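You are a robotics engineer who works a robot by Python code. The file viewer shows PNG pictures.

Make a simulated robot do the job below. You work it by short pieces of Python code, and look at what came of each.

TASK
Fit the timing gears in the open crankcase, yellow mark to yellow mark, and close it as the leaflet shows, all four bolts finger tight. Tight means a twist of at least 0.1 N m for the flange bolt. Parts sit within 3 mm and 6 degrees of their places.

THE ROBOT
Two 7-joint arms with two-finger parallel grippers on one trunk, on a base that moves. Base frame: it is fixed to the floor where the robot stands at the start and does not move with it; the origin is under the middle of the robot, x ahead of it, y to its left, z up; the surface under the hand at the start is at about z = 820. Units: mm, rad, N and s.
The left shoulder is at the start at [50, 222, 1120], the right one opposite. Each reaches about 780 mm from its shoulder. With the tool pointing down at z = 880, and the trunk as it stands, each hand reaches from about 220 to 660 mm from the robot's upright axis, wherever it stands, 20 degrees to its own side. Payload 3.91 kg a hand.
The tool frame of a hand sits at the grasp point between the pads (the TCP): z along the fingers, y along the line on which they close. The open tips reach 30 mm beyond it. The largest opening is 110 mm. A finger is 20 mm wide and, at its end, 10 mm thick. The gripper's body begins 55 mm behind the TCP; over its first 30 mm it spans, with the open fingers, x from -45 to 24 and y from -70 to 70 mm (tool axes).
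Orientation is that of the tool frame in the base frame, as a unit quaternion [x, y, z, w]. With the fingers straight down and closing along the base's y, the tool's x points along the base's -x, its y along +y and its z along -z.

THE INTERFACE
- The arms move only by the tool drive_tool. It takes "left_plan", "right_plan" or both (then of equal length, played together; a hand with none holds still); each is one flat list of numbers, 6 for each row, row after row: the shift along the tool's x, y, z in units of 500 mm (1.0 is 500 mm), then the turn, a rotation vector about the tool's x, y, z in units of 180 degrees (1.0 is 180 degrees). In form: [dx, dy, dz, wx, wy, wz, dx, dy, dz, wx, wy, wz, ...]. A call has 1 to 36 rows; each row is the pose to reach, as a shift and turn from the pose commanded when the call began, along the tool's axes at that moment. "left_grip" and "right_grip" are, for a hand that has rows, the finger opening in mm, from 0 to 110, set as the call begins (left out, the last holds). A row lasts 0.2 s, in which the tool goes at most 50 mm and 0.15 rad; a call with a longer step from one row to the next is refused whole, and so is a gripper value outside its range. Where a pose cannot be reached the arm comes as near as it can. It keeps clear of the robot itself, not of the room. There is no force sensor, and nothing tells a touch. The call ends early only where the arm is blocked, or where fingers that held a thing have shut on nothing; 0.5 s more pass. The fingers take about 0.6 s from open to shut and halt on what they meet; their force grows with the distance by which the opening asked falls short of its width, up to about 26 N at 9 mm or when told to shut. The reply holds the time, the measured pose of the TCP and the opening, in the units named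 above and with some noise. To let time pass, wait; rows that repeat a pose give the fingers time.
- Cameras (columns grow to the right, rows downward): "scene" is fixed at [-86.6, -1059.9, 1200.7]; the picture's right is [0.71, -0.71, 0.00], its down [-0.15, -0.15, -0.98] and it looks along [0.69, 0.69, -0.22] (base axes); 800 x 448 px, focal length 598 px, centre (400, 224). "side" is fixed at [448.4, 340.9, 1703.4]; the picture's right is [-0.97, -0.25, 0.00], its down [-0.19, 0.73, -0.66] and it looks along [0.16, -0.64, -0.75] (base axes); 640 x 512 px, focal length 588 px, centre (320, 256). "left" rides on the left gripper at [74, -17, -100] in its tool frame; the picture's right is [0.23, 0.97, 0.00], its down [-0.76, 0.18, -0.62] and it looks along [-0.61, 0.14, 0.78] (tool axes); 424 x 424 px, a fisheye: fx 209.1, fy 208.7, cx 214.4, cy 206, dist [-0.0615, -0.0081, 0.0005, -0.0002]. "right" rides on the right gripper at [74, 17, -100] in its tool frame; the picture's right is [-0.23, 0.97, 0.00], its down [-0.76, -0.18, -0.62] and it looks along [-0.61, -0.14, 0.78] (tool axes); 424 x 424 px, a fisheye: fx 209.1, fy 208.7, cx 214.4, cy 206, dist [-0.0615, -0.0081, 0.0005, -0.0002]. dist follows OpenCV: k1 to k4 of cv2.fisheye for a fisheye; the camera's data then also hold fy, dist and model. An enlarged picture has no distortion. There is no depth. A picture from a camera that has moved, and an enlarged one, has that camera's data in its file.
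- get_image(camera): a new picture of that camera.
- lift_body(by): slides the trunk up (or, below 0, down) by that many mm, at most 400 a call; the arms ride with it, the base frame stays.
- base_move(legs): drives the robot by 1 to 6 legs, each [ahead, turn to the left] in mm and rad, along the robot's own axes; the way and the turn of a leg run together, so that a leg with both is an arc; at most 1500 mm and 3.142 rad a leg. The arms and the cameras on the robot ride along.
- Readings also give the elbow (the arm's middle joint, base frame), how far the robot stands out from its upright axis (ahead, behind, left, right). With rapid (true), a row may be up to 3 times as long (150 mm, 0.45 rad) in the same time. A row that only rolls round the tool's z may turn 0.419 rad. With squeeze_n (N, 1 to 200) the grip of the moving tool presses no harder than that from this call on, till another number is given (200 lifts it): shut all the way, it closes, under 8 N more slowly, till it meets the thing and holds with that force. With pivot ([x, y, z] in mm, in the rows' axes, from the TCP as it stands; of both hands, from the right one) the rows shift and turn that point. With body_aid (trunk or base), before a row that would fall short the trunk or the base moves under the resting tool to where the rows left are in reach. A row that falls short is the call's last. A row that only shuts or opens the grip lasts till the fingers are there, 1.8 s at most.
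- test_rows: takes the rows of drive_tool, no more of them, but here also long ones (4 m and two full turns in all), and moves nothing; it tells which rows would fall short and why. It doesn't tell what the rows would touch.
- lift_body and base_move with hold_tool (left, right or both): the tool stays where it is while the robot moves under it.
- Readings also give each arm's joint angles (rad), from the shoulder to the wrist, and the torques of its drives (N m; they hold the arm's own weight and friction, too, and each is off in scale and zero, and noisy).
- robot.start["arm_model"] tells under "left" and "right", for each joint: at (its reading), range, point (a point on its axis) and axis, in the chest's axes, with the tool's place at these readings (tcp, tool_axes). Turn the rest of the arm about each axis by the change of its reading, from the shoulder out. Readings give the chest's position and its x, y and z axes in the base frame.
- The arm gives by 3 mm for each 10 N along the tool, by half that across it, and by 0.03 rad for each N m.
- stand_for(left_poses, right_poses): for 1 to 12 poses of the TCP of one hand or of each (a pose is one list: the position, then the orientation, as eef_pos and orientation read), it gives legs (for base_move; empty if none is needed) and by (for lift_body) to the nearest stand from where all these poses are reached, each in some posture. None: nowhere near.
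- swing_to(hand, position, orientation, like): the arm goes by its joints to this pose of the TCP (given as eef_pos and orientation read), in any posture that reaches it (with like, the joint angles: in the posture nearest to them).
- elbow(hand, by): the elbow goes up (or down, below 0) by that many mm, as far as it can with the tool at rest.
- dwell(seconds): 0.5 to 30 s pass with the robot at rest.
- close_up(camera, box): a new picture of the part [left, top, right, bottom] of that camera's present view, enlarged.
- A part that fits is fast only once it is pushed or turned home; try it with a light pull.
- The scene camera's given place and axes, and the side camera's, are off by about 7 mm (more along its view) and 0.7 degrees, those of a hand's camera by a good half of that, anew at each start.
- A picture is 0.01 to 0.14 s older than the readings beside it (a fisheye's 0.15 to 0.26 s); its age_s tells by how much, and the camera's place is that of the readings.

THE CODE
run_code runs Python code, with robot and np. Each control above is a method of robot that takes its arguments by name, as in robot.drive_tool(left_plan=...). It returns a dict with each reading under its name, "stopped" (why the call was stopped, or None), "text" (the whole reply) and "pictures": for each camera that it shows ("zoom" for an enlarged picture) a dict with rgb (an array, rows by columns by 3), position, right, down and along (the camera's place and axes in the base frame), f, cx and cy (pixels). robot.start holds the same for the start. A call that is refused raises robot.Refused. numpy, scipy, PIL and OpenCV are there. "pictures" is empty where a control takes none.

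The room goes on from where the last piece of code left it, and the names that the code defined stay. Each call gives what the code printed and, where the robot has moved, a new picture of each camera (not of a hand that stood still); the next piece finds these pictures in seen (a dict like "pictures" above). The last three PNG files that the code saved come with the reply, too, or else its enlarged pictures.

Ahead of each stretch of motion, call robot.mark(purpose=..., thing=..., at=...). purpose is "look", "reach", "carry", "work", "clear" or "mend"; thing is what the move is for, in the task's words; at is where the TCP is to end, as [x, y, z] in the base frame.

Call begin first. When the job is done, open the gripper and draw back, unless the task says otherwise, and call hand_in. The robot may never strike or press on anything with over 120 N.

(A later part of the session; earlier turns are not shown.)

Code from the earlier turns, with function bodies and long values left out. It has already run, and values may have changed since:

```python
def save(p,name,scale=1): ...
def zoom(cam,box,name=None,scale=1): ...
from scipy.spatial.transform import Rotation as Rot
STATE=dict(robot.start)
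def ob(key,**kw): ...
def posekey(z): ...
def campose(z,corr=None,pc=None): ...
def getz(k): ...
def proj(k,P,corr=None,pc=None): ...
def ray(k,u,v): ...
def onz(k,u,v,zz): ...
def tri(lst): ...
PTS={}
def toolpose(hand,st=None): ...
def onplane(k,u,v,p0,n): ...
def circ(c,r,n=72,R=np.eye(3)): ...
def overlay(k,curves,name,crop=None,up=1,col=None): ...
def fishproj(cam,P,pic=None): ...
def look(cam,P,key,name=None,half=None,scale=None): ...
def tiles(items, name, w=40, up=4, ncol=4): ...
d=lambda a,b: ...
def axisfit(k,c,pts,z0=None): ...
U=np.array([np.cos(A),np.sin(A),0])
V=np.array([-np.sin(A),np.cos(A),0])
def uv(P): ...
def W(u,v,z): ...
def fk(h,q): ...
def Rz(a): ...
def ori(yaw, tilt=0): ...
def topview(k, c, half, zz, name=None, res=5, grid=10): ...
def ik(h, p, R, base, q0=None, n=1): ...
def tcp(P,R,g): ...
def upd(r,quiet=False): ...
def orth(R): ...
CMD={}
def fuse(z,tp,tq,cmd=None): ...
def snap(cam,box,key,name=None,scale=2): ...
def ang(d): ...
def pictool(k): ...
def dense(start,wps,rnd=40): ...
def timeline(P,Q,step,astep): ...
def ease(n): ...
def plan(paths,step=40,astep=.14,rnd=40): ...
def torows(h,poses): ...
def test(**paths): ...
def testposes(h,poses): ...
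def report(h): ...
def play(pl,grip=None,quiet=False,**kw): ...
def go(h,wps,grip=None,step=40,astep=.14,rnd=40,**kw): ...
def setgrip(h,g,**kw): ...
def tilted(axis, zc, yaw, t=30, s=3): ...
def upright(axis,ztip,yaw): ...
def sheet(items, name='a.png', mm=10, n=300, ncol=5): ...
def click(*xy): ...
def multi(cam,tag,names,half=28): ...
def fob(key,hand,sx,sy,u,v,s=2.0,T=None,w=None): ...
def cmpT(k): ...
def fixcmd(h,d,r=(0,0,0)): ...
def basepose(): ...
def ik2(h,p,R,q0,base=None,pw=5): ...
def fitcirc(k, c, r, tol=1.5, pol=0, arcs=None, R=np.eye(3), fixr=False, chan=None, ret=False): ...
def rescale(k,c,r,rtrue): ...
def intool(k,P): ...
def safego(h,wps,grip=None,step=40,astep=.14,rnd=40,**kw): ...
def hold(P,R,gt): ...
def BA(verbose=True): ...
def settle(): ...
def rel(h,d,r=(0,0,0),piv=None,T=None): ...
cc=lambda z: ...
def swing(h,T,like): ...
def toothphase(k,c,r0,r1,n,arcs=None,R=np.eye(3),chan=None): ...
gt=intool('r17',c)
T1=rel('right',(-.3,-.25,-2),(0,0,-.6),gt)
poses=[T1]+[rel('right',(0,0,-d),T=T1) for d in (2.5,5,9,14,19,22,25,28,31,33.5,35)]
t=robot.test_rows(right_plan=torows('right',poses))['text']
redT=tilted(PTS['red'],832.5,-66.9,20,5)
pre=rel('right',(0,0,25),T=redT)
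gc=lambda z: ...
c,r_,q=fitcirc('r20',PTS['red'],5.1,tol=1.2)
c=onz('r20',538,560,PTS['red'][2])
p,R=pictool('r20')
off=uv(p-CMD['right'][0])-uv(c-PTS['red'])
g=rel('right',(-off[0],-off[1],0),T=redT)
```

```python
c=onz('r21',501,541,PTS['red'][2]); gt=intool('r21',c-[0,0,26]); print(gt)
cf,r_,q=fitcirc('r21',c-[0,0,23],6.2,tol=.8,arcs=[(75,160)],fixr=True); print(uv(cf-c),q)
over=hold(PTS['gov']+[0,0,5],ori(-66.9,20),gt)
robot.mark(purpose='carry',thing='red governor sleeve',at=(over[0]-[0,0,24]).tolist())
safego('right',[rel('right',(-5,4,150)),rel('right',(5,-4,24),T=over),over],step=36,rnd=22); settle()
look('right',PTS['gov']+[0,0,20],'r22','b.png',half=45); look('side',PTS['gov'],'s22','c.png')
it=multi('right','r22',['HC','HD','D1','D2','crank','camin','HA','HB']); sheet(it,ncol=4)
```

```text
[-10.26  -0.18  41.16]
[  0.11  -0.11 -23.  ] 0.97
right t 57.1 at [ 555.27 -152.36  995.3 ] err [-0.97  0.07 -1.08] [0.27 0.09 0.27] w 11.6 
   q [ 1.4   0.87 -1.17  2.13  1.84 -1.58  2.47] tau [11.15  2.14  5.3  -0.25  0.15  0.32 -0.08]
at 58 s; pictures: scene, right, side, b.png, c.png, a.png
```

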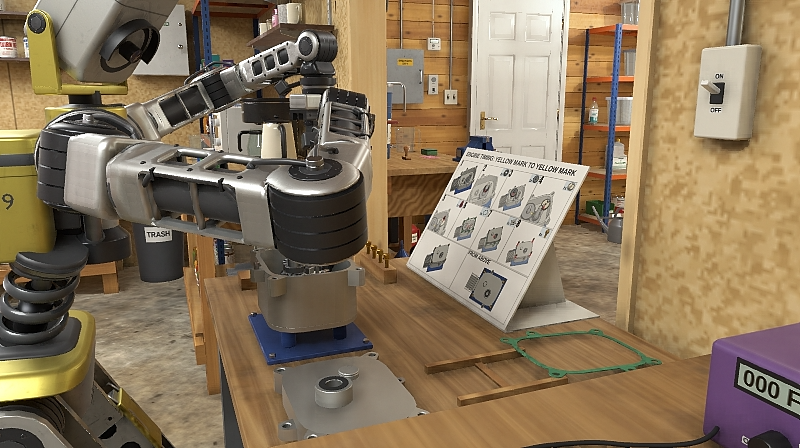

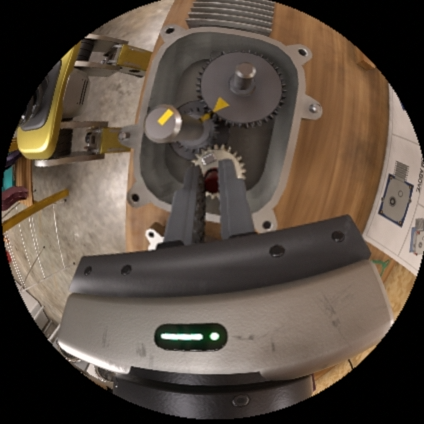

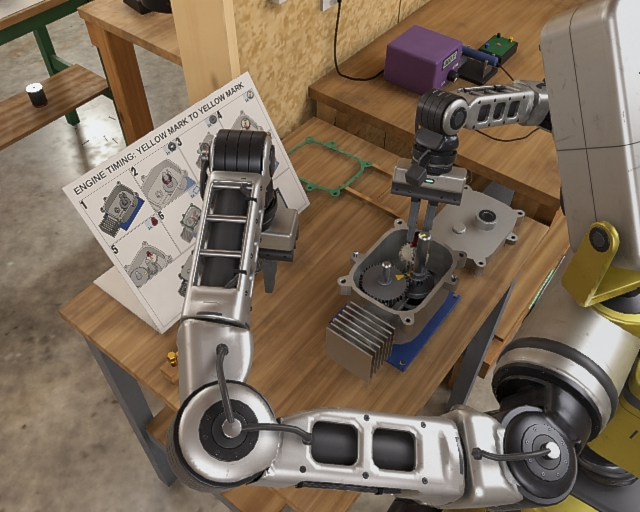

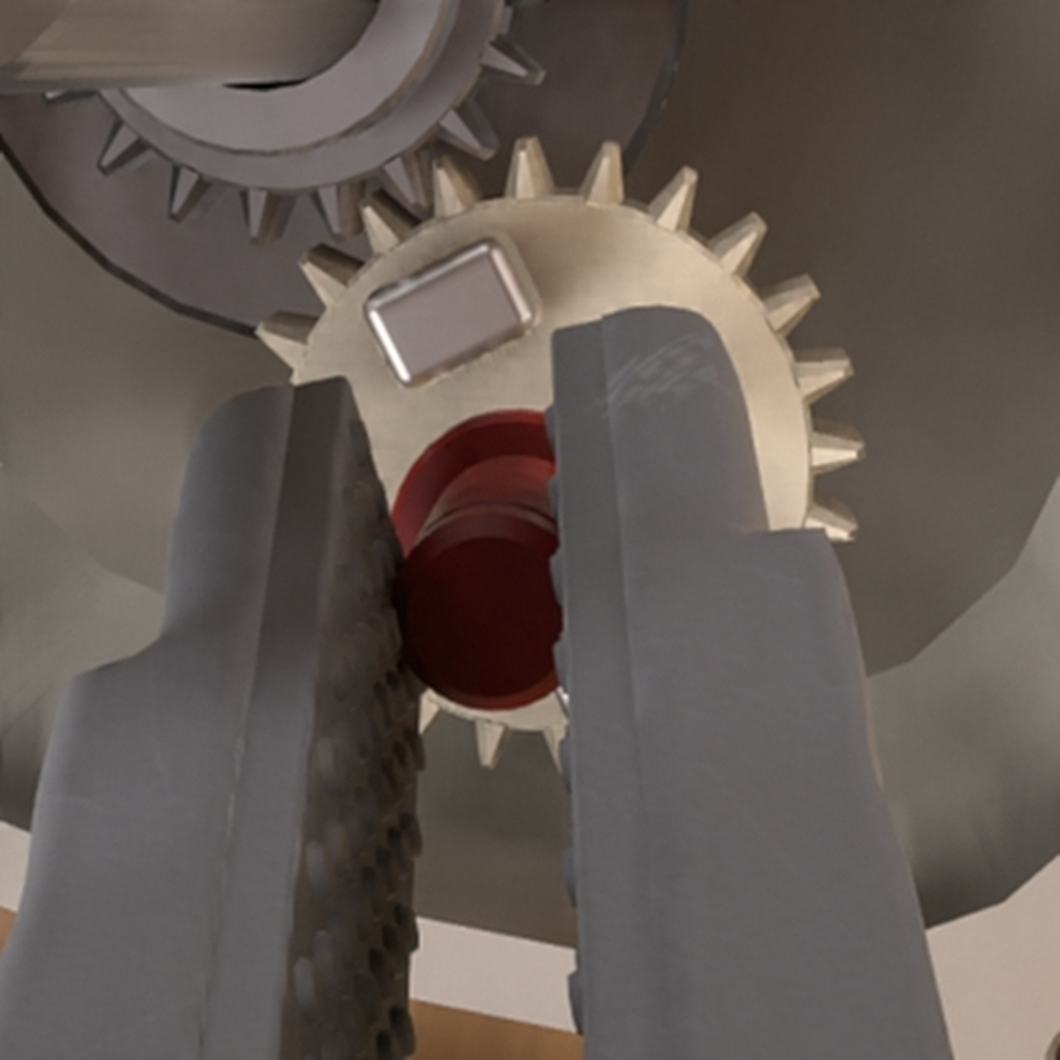

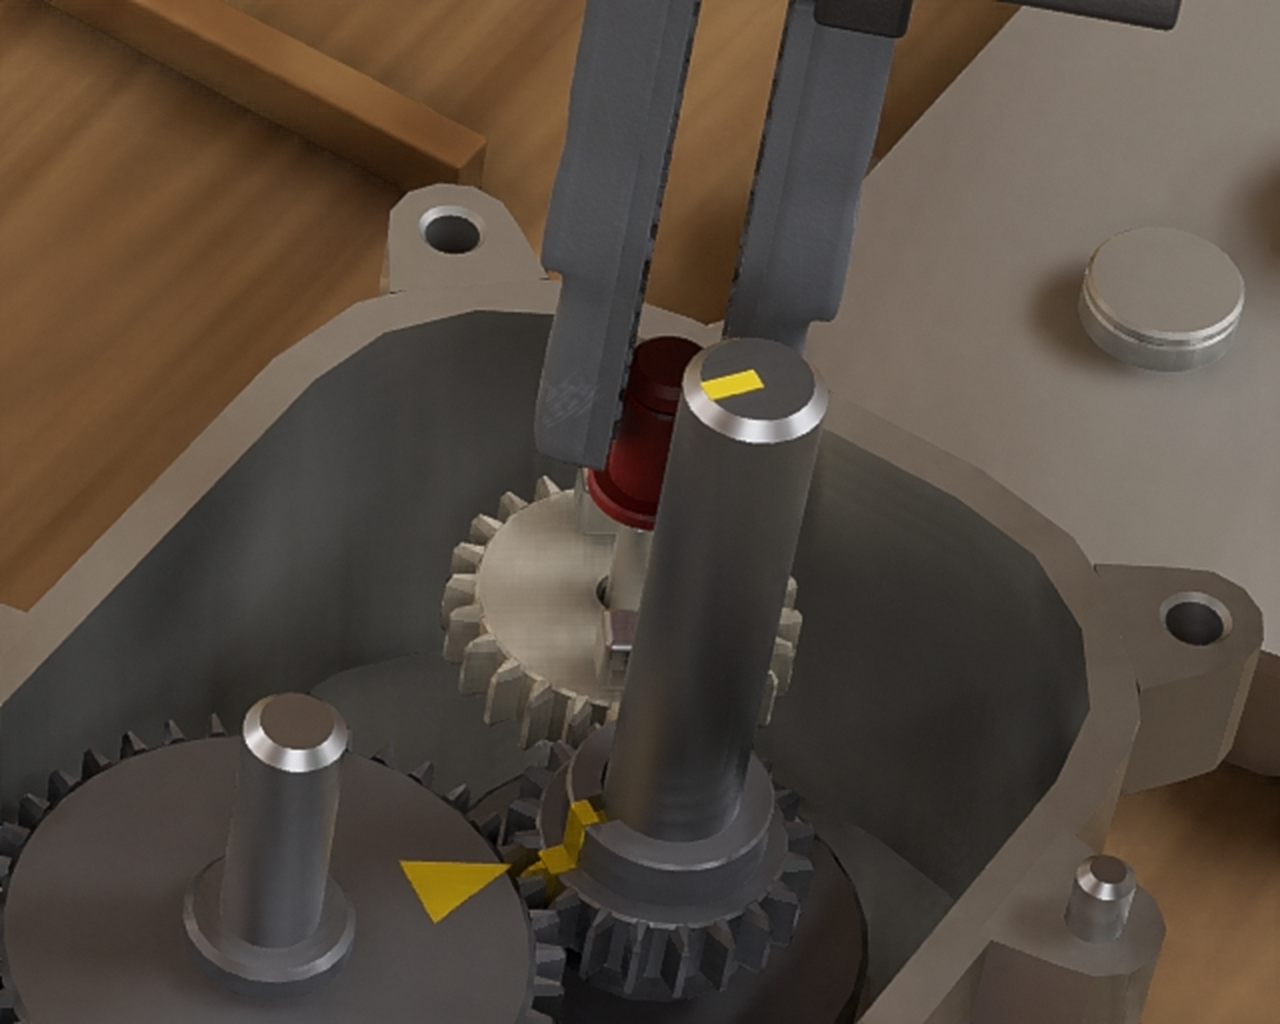

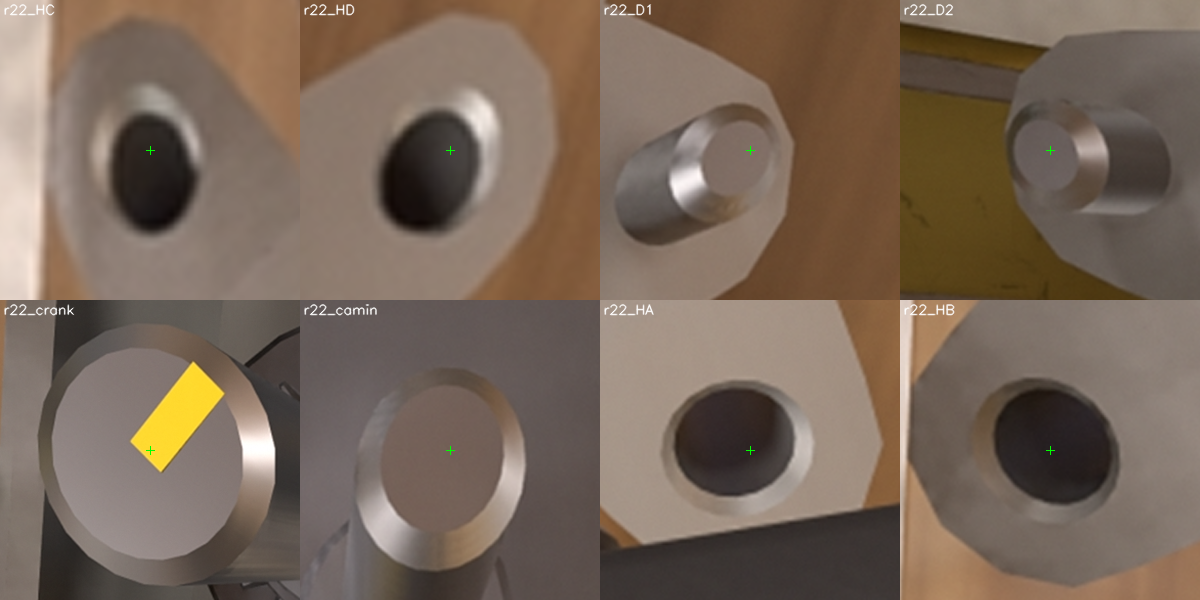

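```python
click((147,159),(440,160),(735,160),(1045,155),(146,456),(442,458),(738,448),(1046,450))
BA(['crank','gov','camin','HA','HB','HC','HD','D1','D2']); cmpT('r22')
p,R=pictool('r22'); b0=p+R@gt; top=onz('r22',487,616,b0[2]+26); off=uv(b0-PTS['gov']); print(off,uv(top-PTS['gov']))
print('side',uv(fitcirc('s22',b0+[0,0,.5],9,tol=1,arcs=[(60,140)],fixr=True,chan=[1,-1,0])[0]-PTS['gov']))
assert np.abs(off[:2]).max()<1.2
T1=rel('right',(-off[0],-off[1],-1.5)); D=b0[2]-1.5-930.5
poses=[T1]+[rel('right',(0,0,-d),T=T1) for d in (2,4,7,11,15,19,D,D+1.5)]
play({'right':poses})
look('right',PTS['gov']+[0,0,0],'r23','a.png',half=45); look('side',PTS['gov'],'s23')
overlay('s23',[circ(gc(931),9),circ(gc(956.5),5.2)],'b.png',crop=(420,400,860,760),up=2)
```

```text
scene [ 2.88  6.42 -0.21] [0.59 0.3  0.21]
side [2.45 3.03 2.2 ] [-0.16  0.39 -0.11]
left [1.86 0.96 1.55] [-0.17  0.51  0.08]
right [ 1.    1.37 -0.37] [0.17 0.38 0.08]
{'D1': [624.12, -69.98, 955.29], 'D2': [467.06, -126.33, 955.31], 'HA': [608.42, -183.58, 944.45], 'HB': [483.23, -183.88, 944.47], 'HC': [482.77, -12.55, 944.41], 'HD': [608.16, -12.3, 944.45], 'camin': [559.85, -63.11, 977.64], 'crank': [526.22, -113.72, 1024.5], 'gov': [554.26, -148.51, 949.2]}
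cost 104.8 226 FP [ 9.81  0.89 29.98]
r22 pic-cmd [-0.57 -0.97 -0.59] [0.26 0.09 0.24] read-cmd [-1.03 -1.32 -1.07]
[-0.58 -0.7   4.42] [-0.46 -0.66 30.42]
side [ 0.02 -1.28  4.92]
right t 59.7 at [ 556.83 -152.44  973.8 ] err [ 0.01 -0.7   2.04] [0.27 0.09 0.27] w 11.6 
   q [ 1.35  0.87 -1.2   2.13  1.79 -1.55  2.45] tau [10.17  1.87  4.11 -0.54 -0.31  0.68 -0.03]
at 60 s; pictures: scene, right, side, a.png, b.png
```

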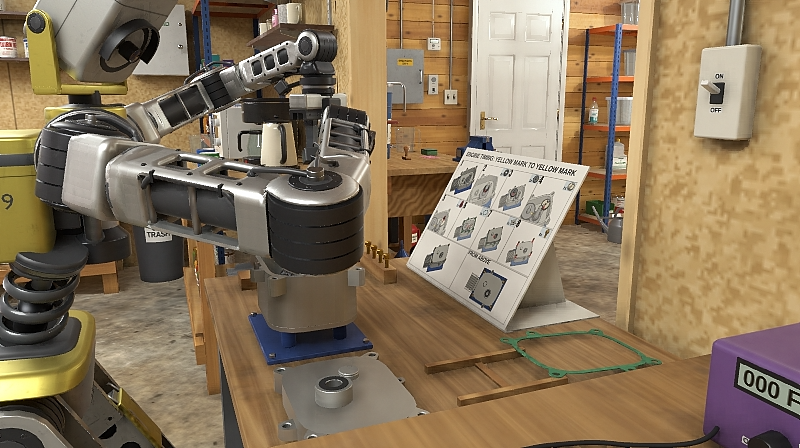

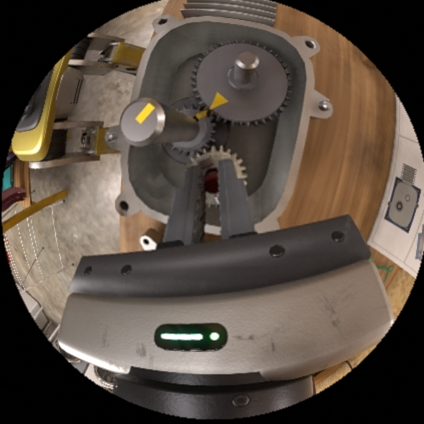

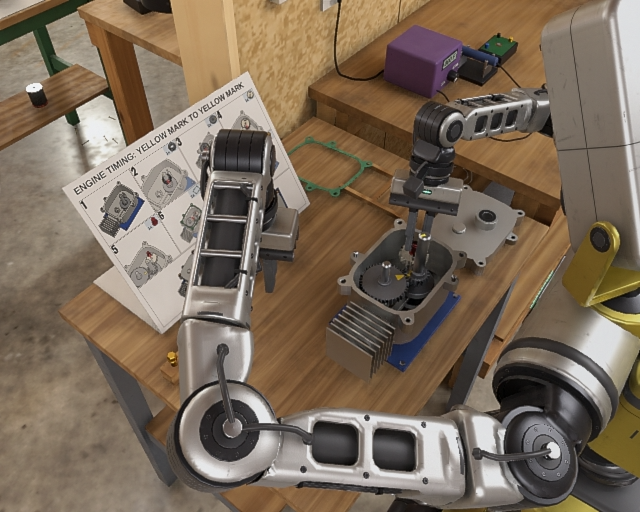

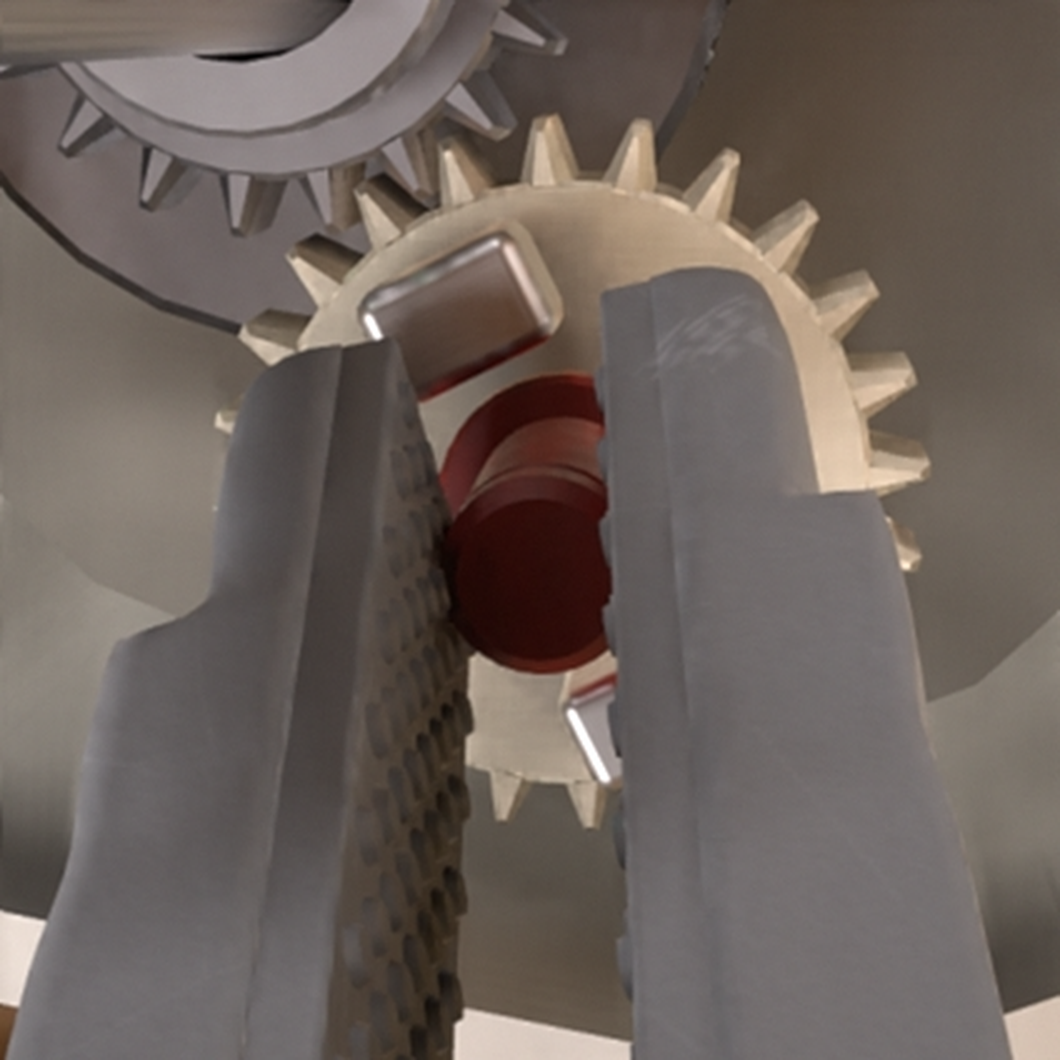

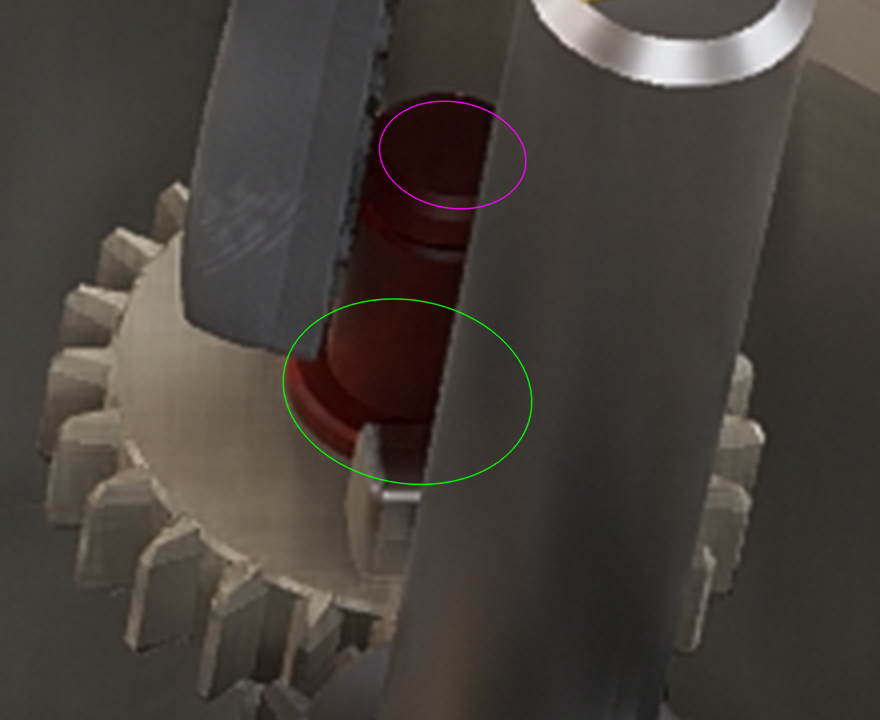

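```python
robot.mark(purpose='work',thing='red governor sleeve',at=rel('right',(0,0,-2))[0].tolist())
play({'right':[rel('right',(0,0,-2))]})
look('side',PTS['gov'],'s24'); overlay('s24',[circ(gc(931),9),circ(gc(956.5),5.2)],'b.png',crop=(420,400,860,760),up=2)
print({n:uv(PTS[n]).round(1).tolist() for n in ['G1','G2','G3','G4','GDa','GDb','KA','KB','KC','KD','KD1','KD2','boss','cap']})
def kabsch(X,Y):
    X=np.array(X);Y=np.array(Y); a=X.mean(0);b=Y.mean(0); U_,_,Vt=np.linalg.svd((Y-b).T@(X-a)); R=U_@np.diag([1,1,np.linalg.det(U_@Vt)])@Vt
    return R,b-R@a,(X@R.T+b-R@a-Y)
# gasket turned +90 deg: its near end comes to the case's right end
GM=dict(G1='HA',G2='HB',G3='HC',G4='HD',GDa='D1',GDb='D2')
for m in (dict(G1='HB',G2='HA',G3='HD',G4='HC',GDa='D2',GDb='D1'),dict(G1='HD',G2='HC',G3='HB',G4='HA',GDa='D1',GDb='D2')):
    R,t,e=kabsch([np.r_[PTS[m[n]][:2],946] for n in m],[PTS[n] for n in m]); print(np.degrees(uv(Rot.from_matrix(R).as_rotvec())),np.abs(e).max(0),uv(R[:,2]))
```

```text
right t 60.1 at [ 556.83 -152.44  973.8 ] err [ 0.01 -0.7   4.04] [0.27 0.09 0.27] w 11.6 
   q [ 1.35  0.87 -1.2   2.13  1.79 -1.55  2.45] tau [ 8.47  2.18  2.88 -1.05 -0.86  0.64 -0.16]
{'G1': [815.0, -270.9, 832.9], 'G2': [815.3, -396.5, 833.4], 'G3': [986.5, -396.4, 821.9], 'G4': [985.7, -271.2, 821.9], 'GDa': [872.4, -254.9, 829.1], 'GDb': [928.8, -411.8, 826.2], 'KA': [597.1, -446.6, 847.4], 'KB': [471.6, -447.0, 847.4], 'KC': [471.6, -275.8, 847.4], 'KD': [596.8, -275.5, 847.4], 'KD1': [612.7, -333.3, 833.2], 'KD2': [455.6, -389.7, 833.4], 'boss': [514.9, -376.7, 867.7], 'cap': [548.3, -326.2, 856.1]}
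[ -3.11   2.78 -89.99] [0.44 0.31 0.3 ] [0.07 0.   1.  ]
[ 2.78  3.11 89.94] [0.34 0.44 0.3 ] [0.07 0.   1.  ]
at 60 s; pictures: scene, side, b.png
```

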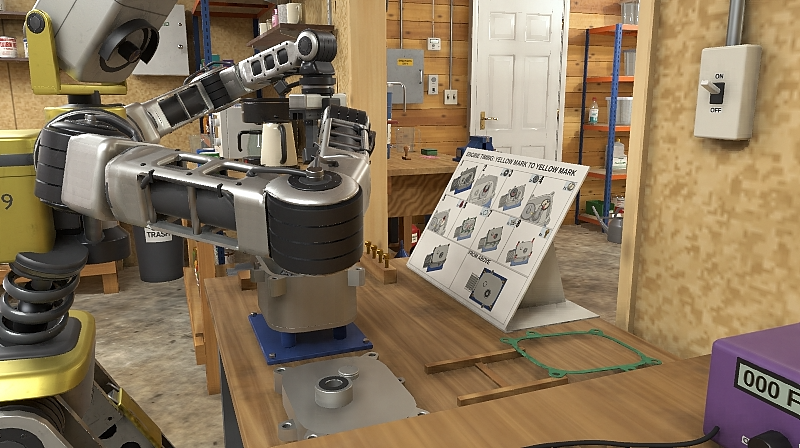

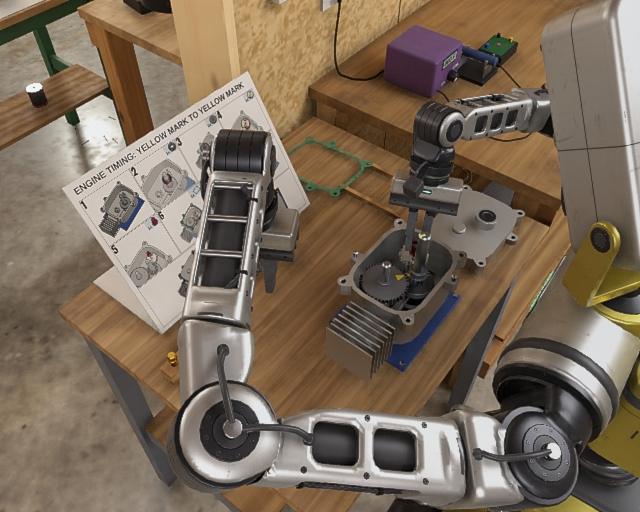

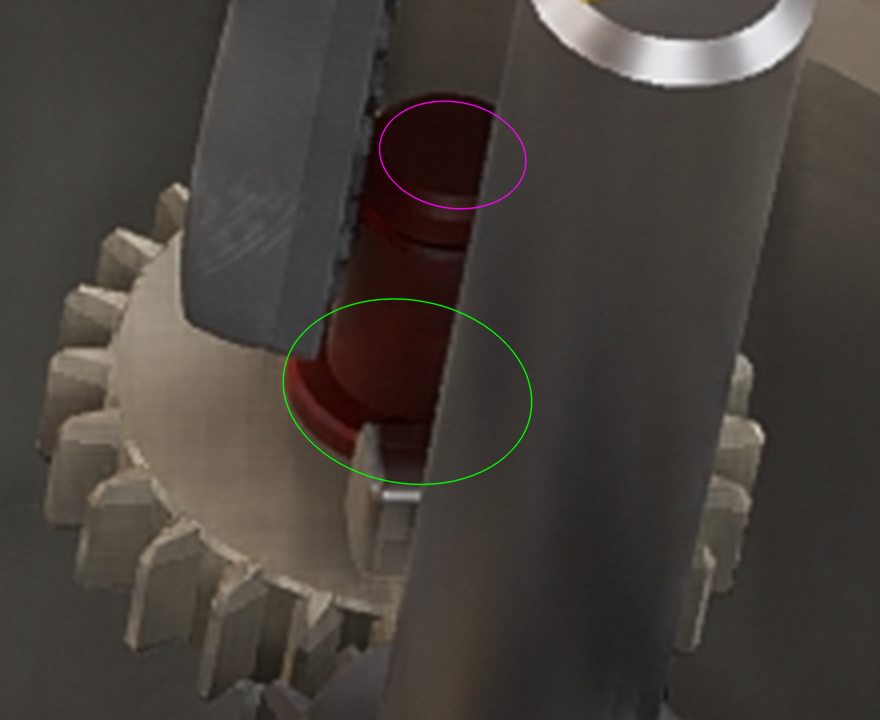

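```python
gm=dict(G1='HB',G2='HA',G3='HD',G4='HC',GDa='D2',GDb='D1'); ZG=946.2
GMOD={n:np.r_[PTS[gm[n]][:2],ZG] for n in gm}
Rg,tg,e=kabsch([GMOD[n] for n in gm],[PTS[n] for n in gm])
mid=(GMOD['G1']+GMOD['G2'])/2-V*2.9
place=(mid+[0,0,30-4.2],ori(0.13))
gaskT=(Rg@place[0]+tg,Rg@place[1]); print(uv(gaskT[0]))
pre=(gaskT[0]+Rg[:,2]*22,gaskT[1])
robot.mark(purpose='clear',thing='red governor sleeve',at=rel('right',(0,0,45))[0].tolist())
play({'right':[rel('right',(0,0,3.5))]},{'right':22},quiet=True)
robot.mark(purpose='reach',thing='gasket',at=gaskT[0].tolist())
safego('right',[rel('right',(0,0,48)),(W(690,-245,1010),ori(-80,8)),rel('right',(0,0,35),T=pre),pre],step=38,rnd=22); settle(); print(uv(STATE['right_elbow']))
look('right',Rg@mid+tg,'r25','b.png',half=45); look('side',PTS['gov']+[0,0,-15],'s25','c.png')
it=multi('right','r25',['G1','G2','G3','G4','GDa','GDb','PA','KD']); sheet(it,ncol=4)
```

```text
[ 813.97 -333.66  859.08]
right t 64.0 at [ 814.4  -331.18  880.4 ] err [-1.    2.4  -0.63] [-0.09  0.   -0.17] w 21.6 
   q [ 1.42  0.5  -1.38  0.72  1.4  -1.61  1.81] tau [17.75  1.89  3.6   0.58 -0.02 -0.02  0.04]
[ 542.67 -380.9  1079.9 ]
at 64 s; pictures: scene, right, side, b.png, c.png, a.png
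```

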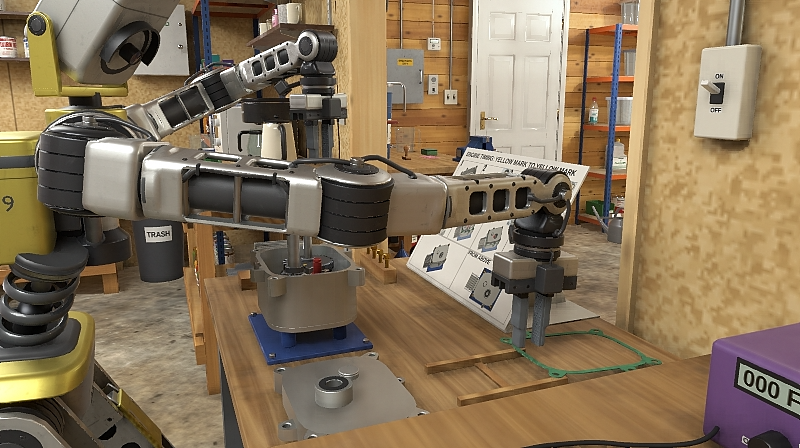

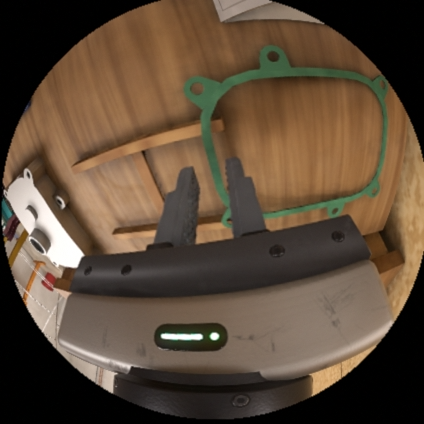

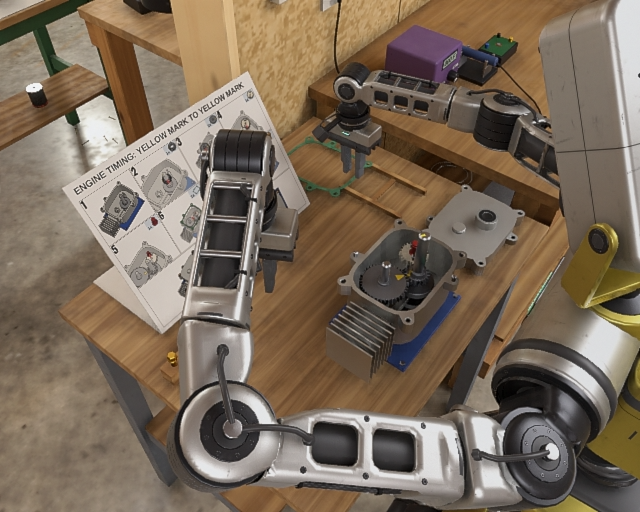

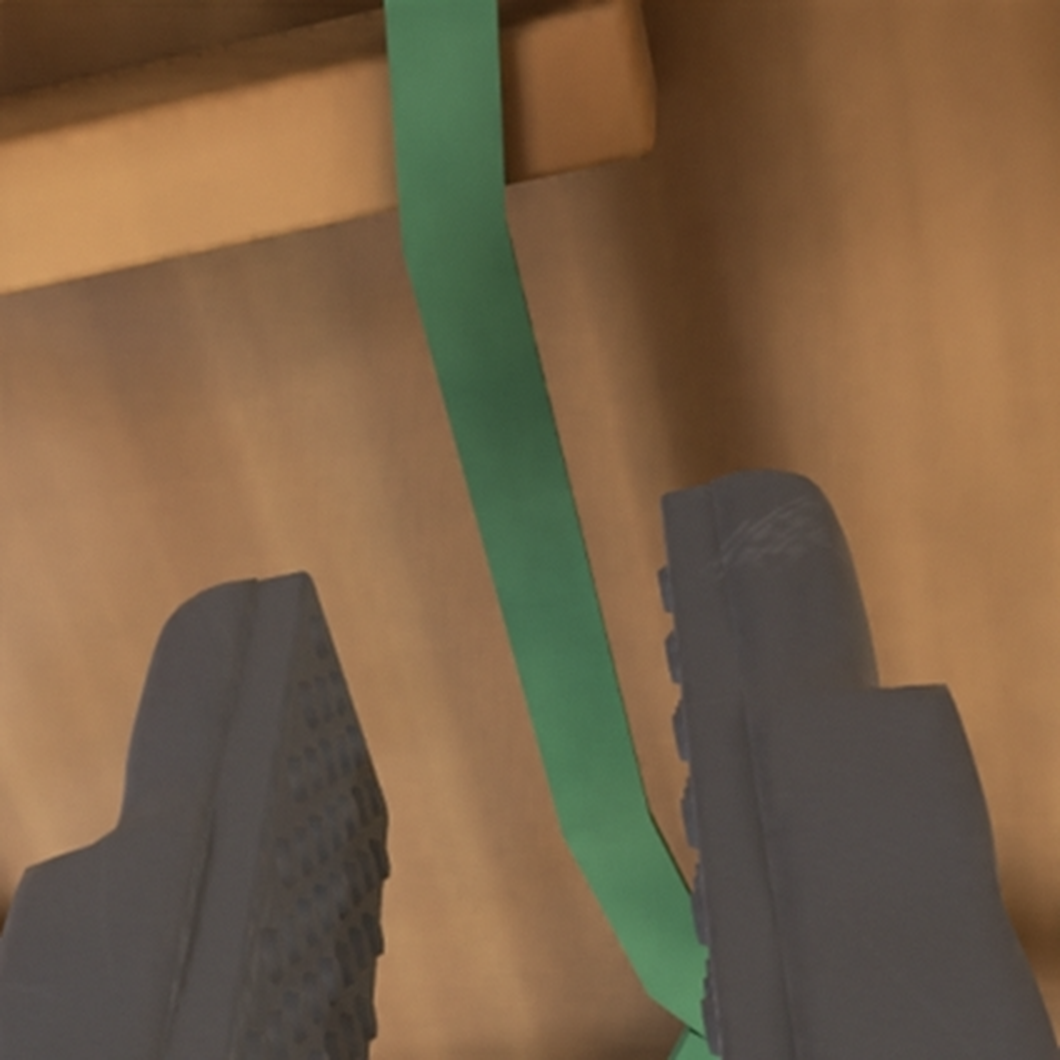

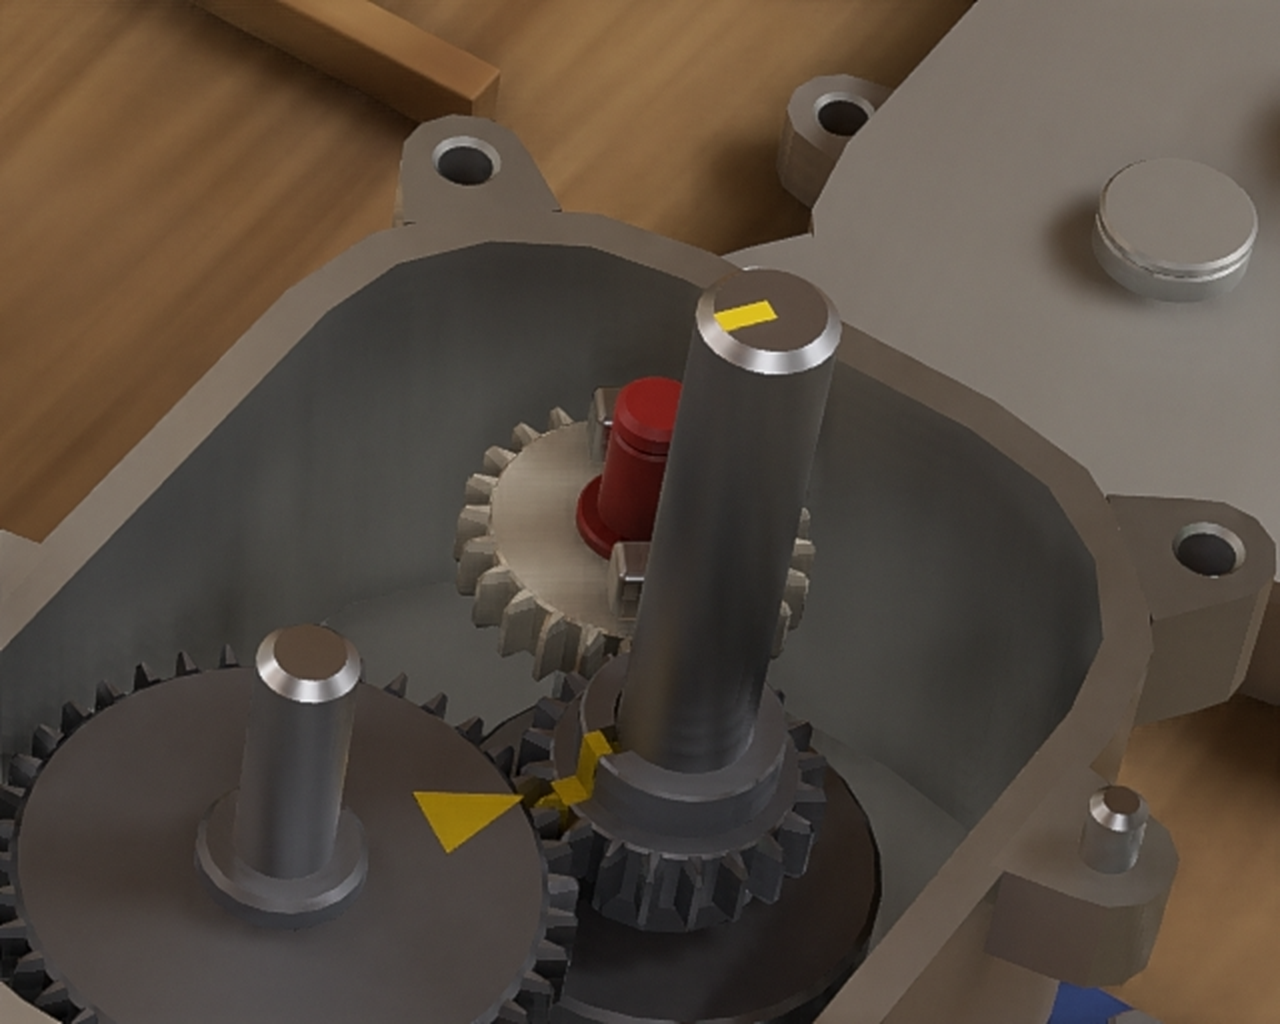

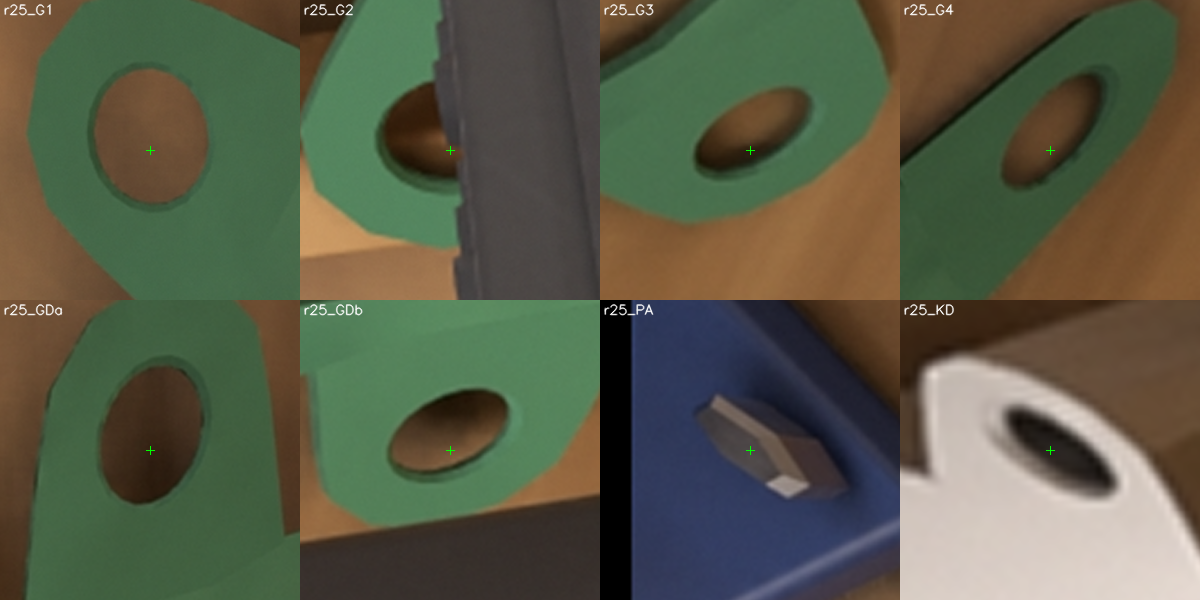

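```python
click((150,137),(758,134),(1058,128),(155,431),(453,436),(738,444),(1052,446))
BA(['G1','G2','G3','G4','GDa','GDb']); cmpT('r25')
GMOD={n:np.r_[PTS[gm[n]][:2],ZG] for n in gm}; mid=(GMOD['G1']+GMOD['G2'])/2-V*2.9
Rg,tg,e=kabsch([GMOD[n] for n in gm],[PTS[n] for n in gm]); print(np.abs(e).max(0))
m0=Rg@mid+tg
ed=[uv(Rg.T@(onplane('r25',u,v,m0,Rg[:,2])-m0)) for u,v in[(418,300),(555,800),(527,300),(647,800)]]; print(np.array(ed))
dv=np.mean([x[1] for x in ed]); place=(mid+V*dv+[0,0,30-4.2],ori(0.13)); gaskT=(Rg@place[0]+tg,Rg@place[1])
p,R=pictool('r25'); off=uv(p-CMD['right'][0]); print(dv,off); assert np.abs(off).max()<2 and abs(dv)<1
fixcmd('right',off)
safego('right',[gaskT],step=12)
look('scene',m0,'c26','c.png',half=40)
setgrip('right',0)
look('right',m0,'r27','a.png',half=45); look('scene',m0+U*85,'c27','b.png',half=100);
```

```text
scene [ 3.25  6.63 -0.03] [0.6  0.27 0.22]
side [2.8  2.76 2.21] [-0.18  0.36 -0.12]
left [1.8  0.92 1.66] [-0.17  0.53  0.08]
right [ 0.97  1.31 -0.24] [0.16 0.39 0.09]
{'G1': [815.13, -270.59, 832.69], 'G2': [815.42, -396.27, 833.15], 'G3': [986.77, -395.94, 821.5], 'G4': [986.04, -270.32, 821.3], 'GDa': [872.69, -254.49, 828.73], 'GDb': [928.54, -411.02, 826.33]}
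cost 110.4 233 FP [ 9.8   0.86 30.03]
r25 pic-cmd [-1.18  1.35 -1.22] [-0.09 -0.11 -0.11] read-cmd [-0.99  1.88 -1.31]
[0.23 0.64 0.5 ]
[[-20.32  -3.45   0.  ]
 [ 20.68  -3.29  -0.  ]
 [-18.66   3.67  -0.  ]
 [ 22.34   3.71  -0.  ]]
0.15894645917523675 [-1.18  1.35 -1.22]
right t 65.3 at [ 814.42 -332.71  858.9 ] err [ 0.09  0.45 -0.02] [ 0.11 -0.14 -0.09] w 21.6 
   q [ 1.38  0.49 -1.38  0.69  1.39 -1.57  1.8 ] tau [18.09  2.3   3.37  0.69 -0.01 -0.13  0.  ]
right t 65.8 at [ 814.17 -333.14  858.8 ] err [-0.16  0.01 -0.12] [ 0.11 -0.14 -0.09] w 5.6 
   q [ 1.38  0.49 -1.38  0.7   1.39 -1.57  1.8 ] tau [17.85  2.36  3.25  0.27 -0.04 -0.14 -0.04]
at 66 s; pictures: scene, right, side, c.png, a.png, b.png
```

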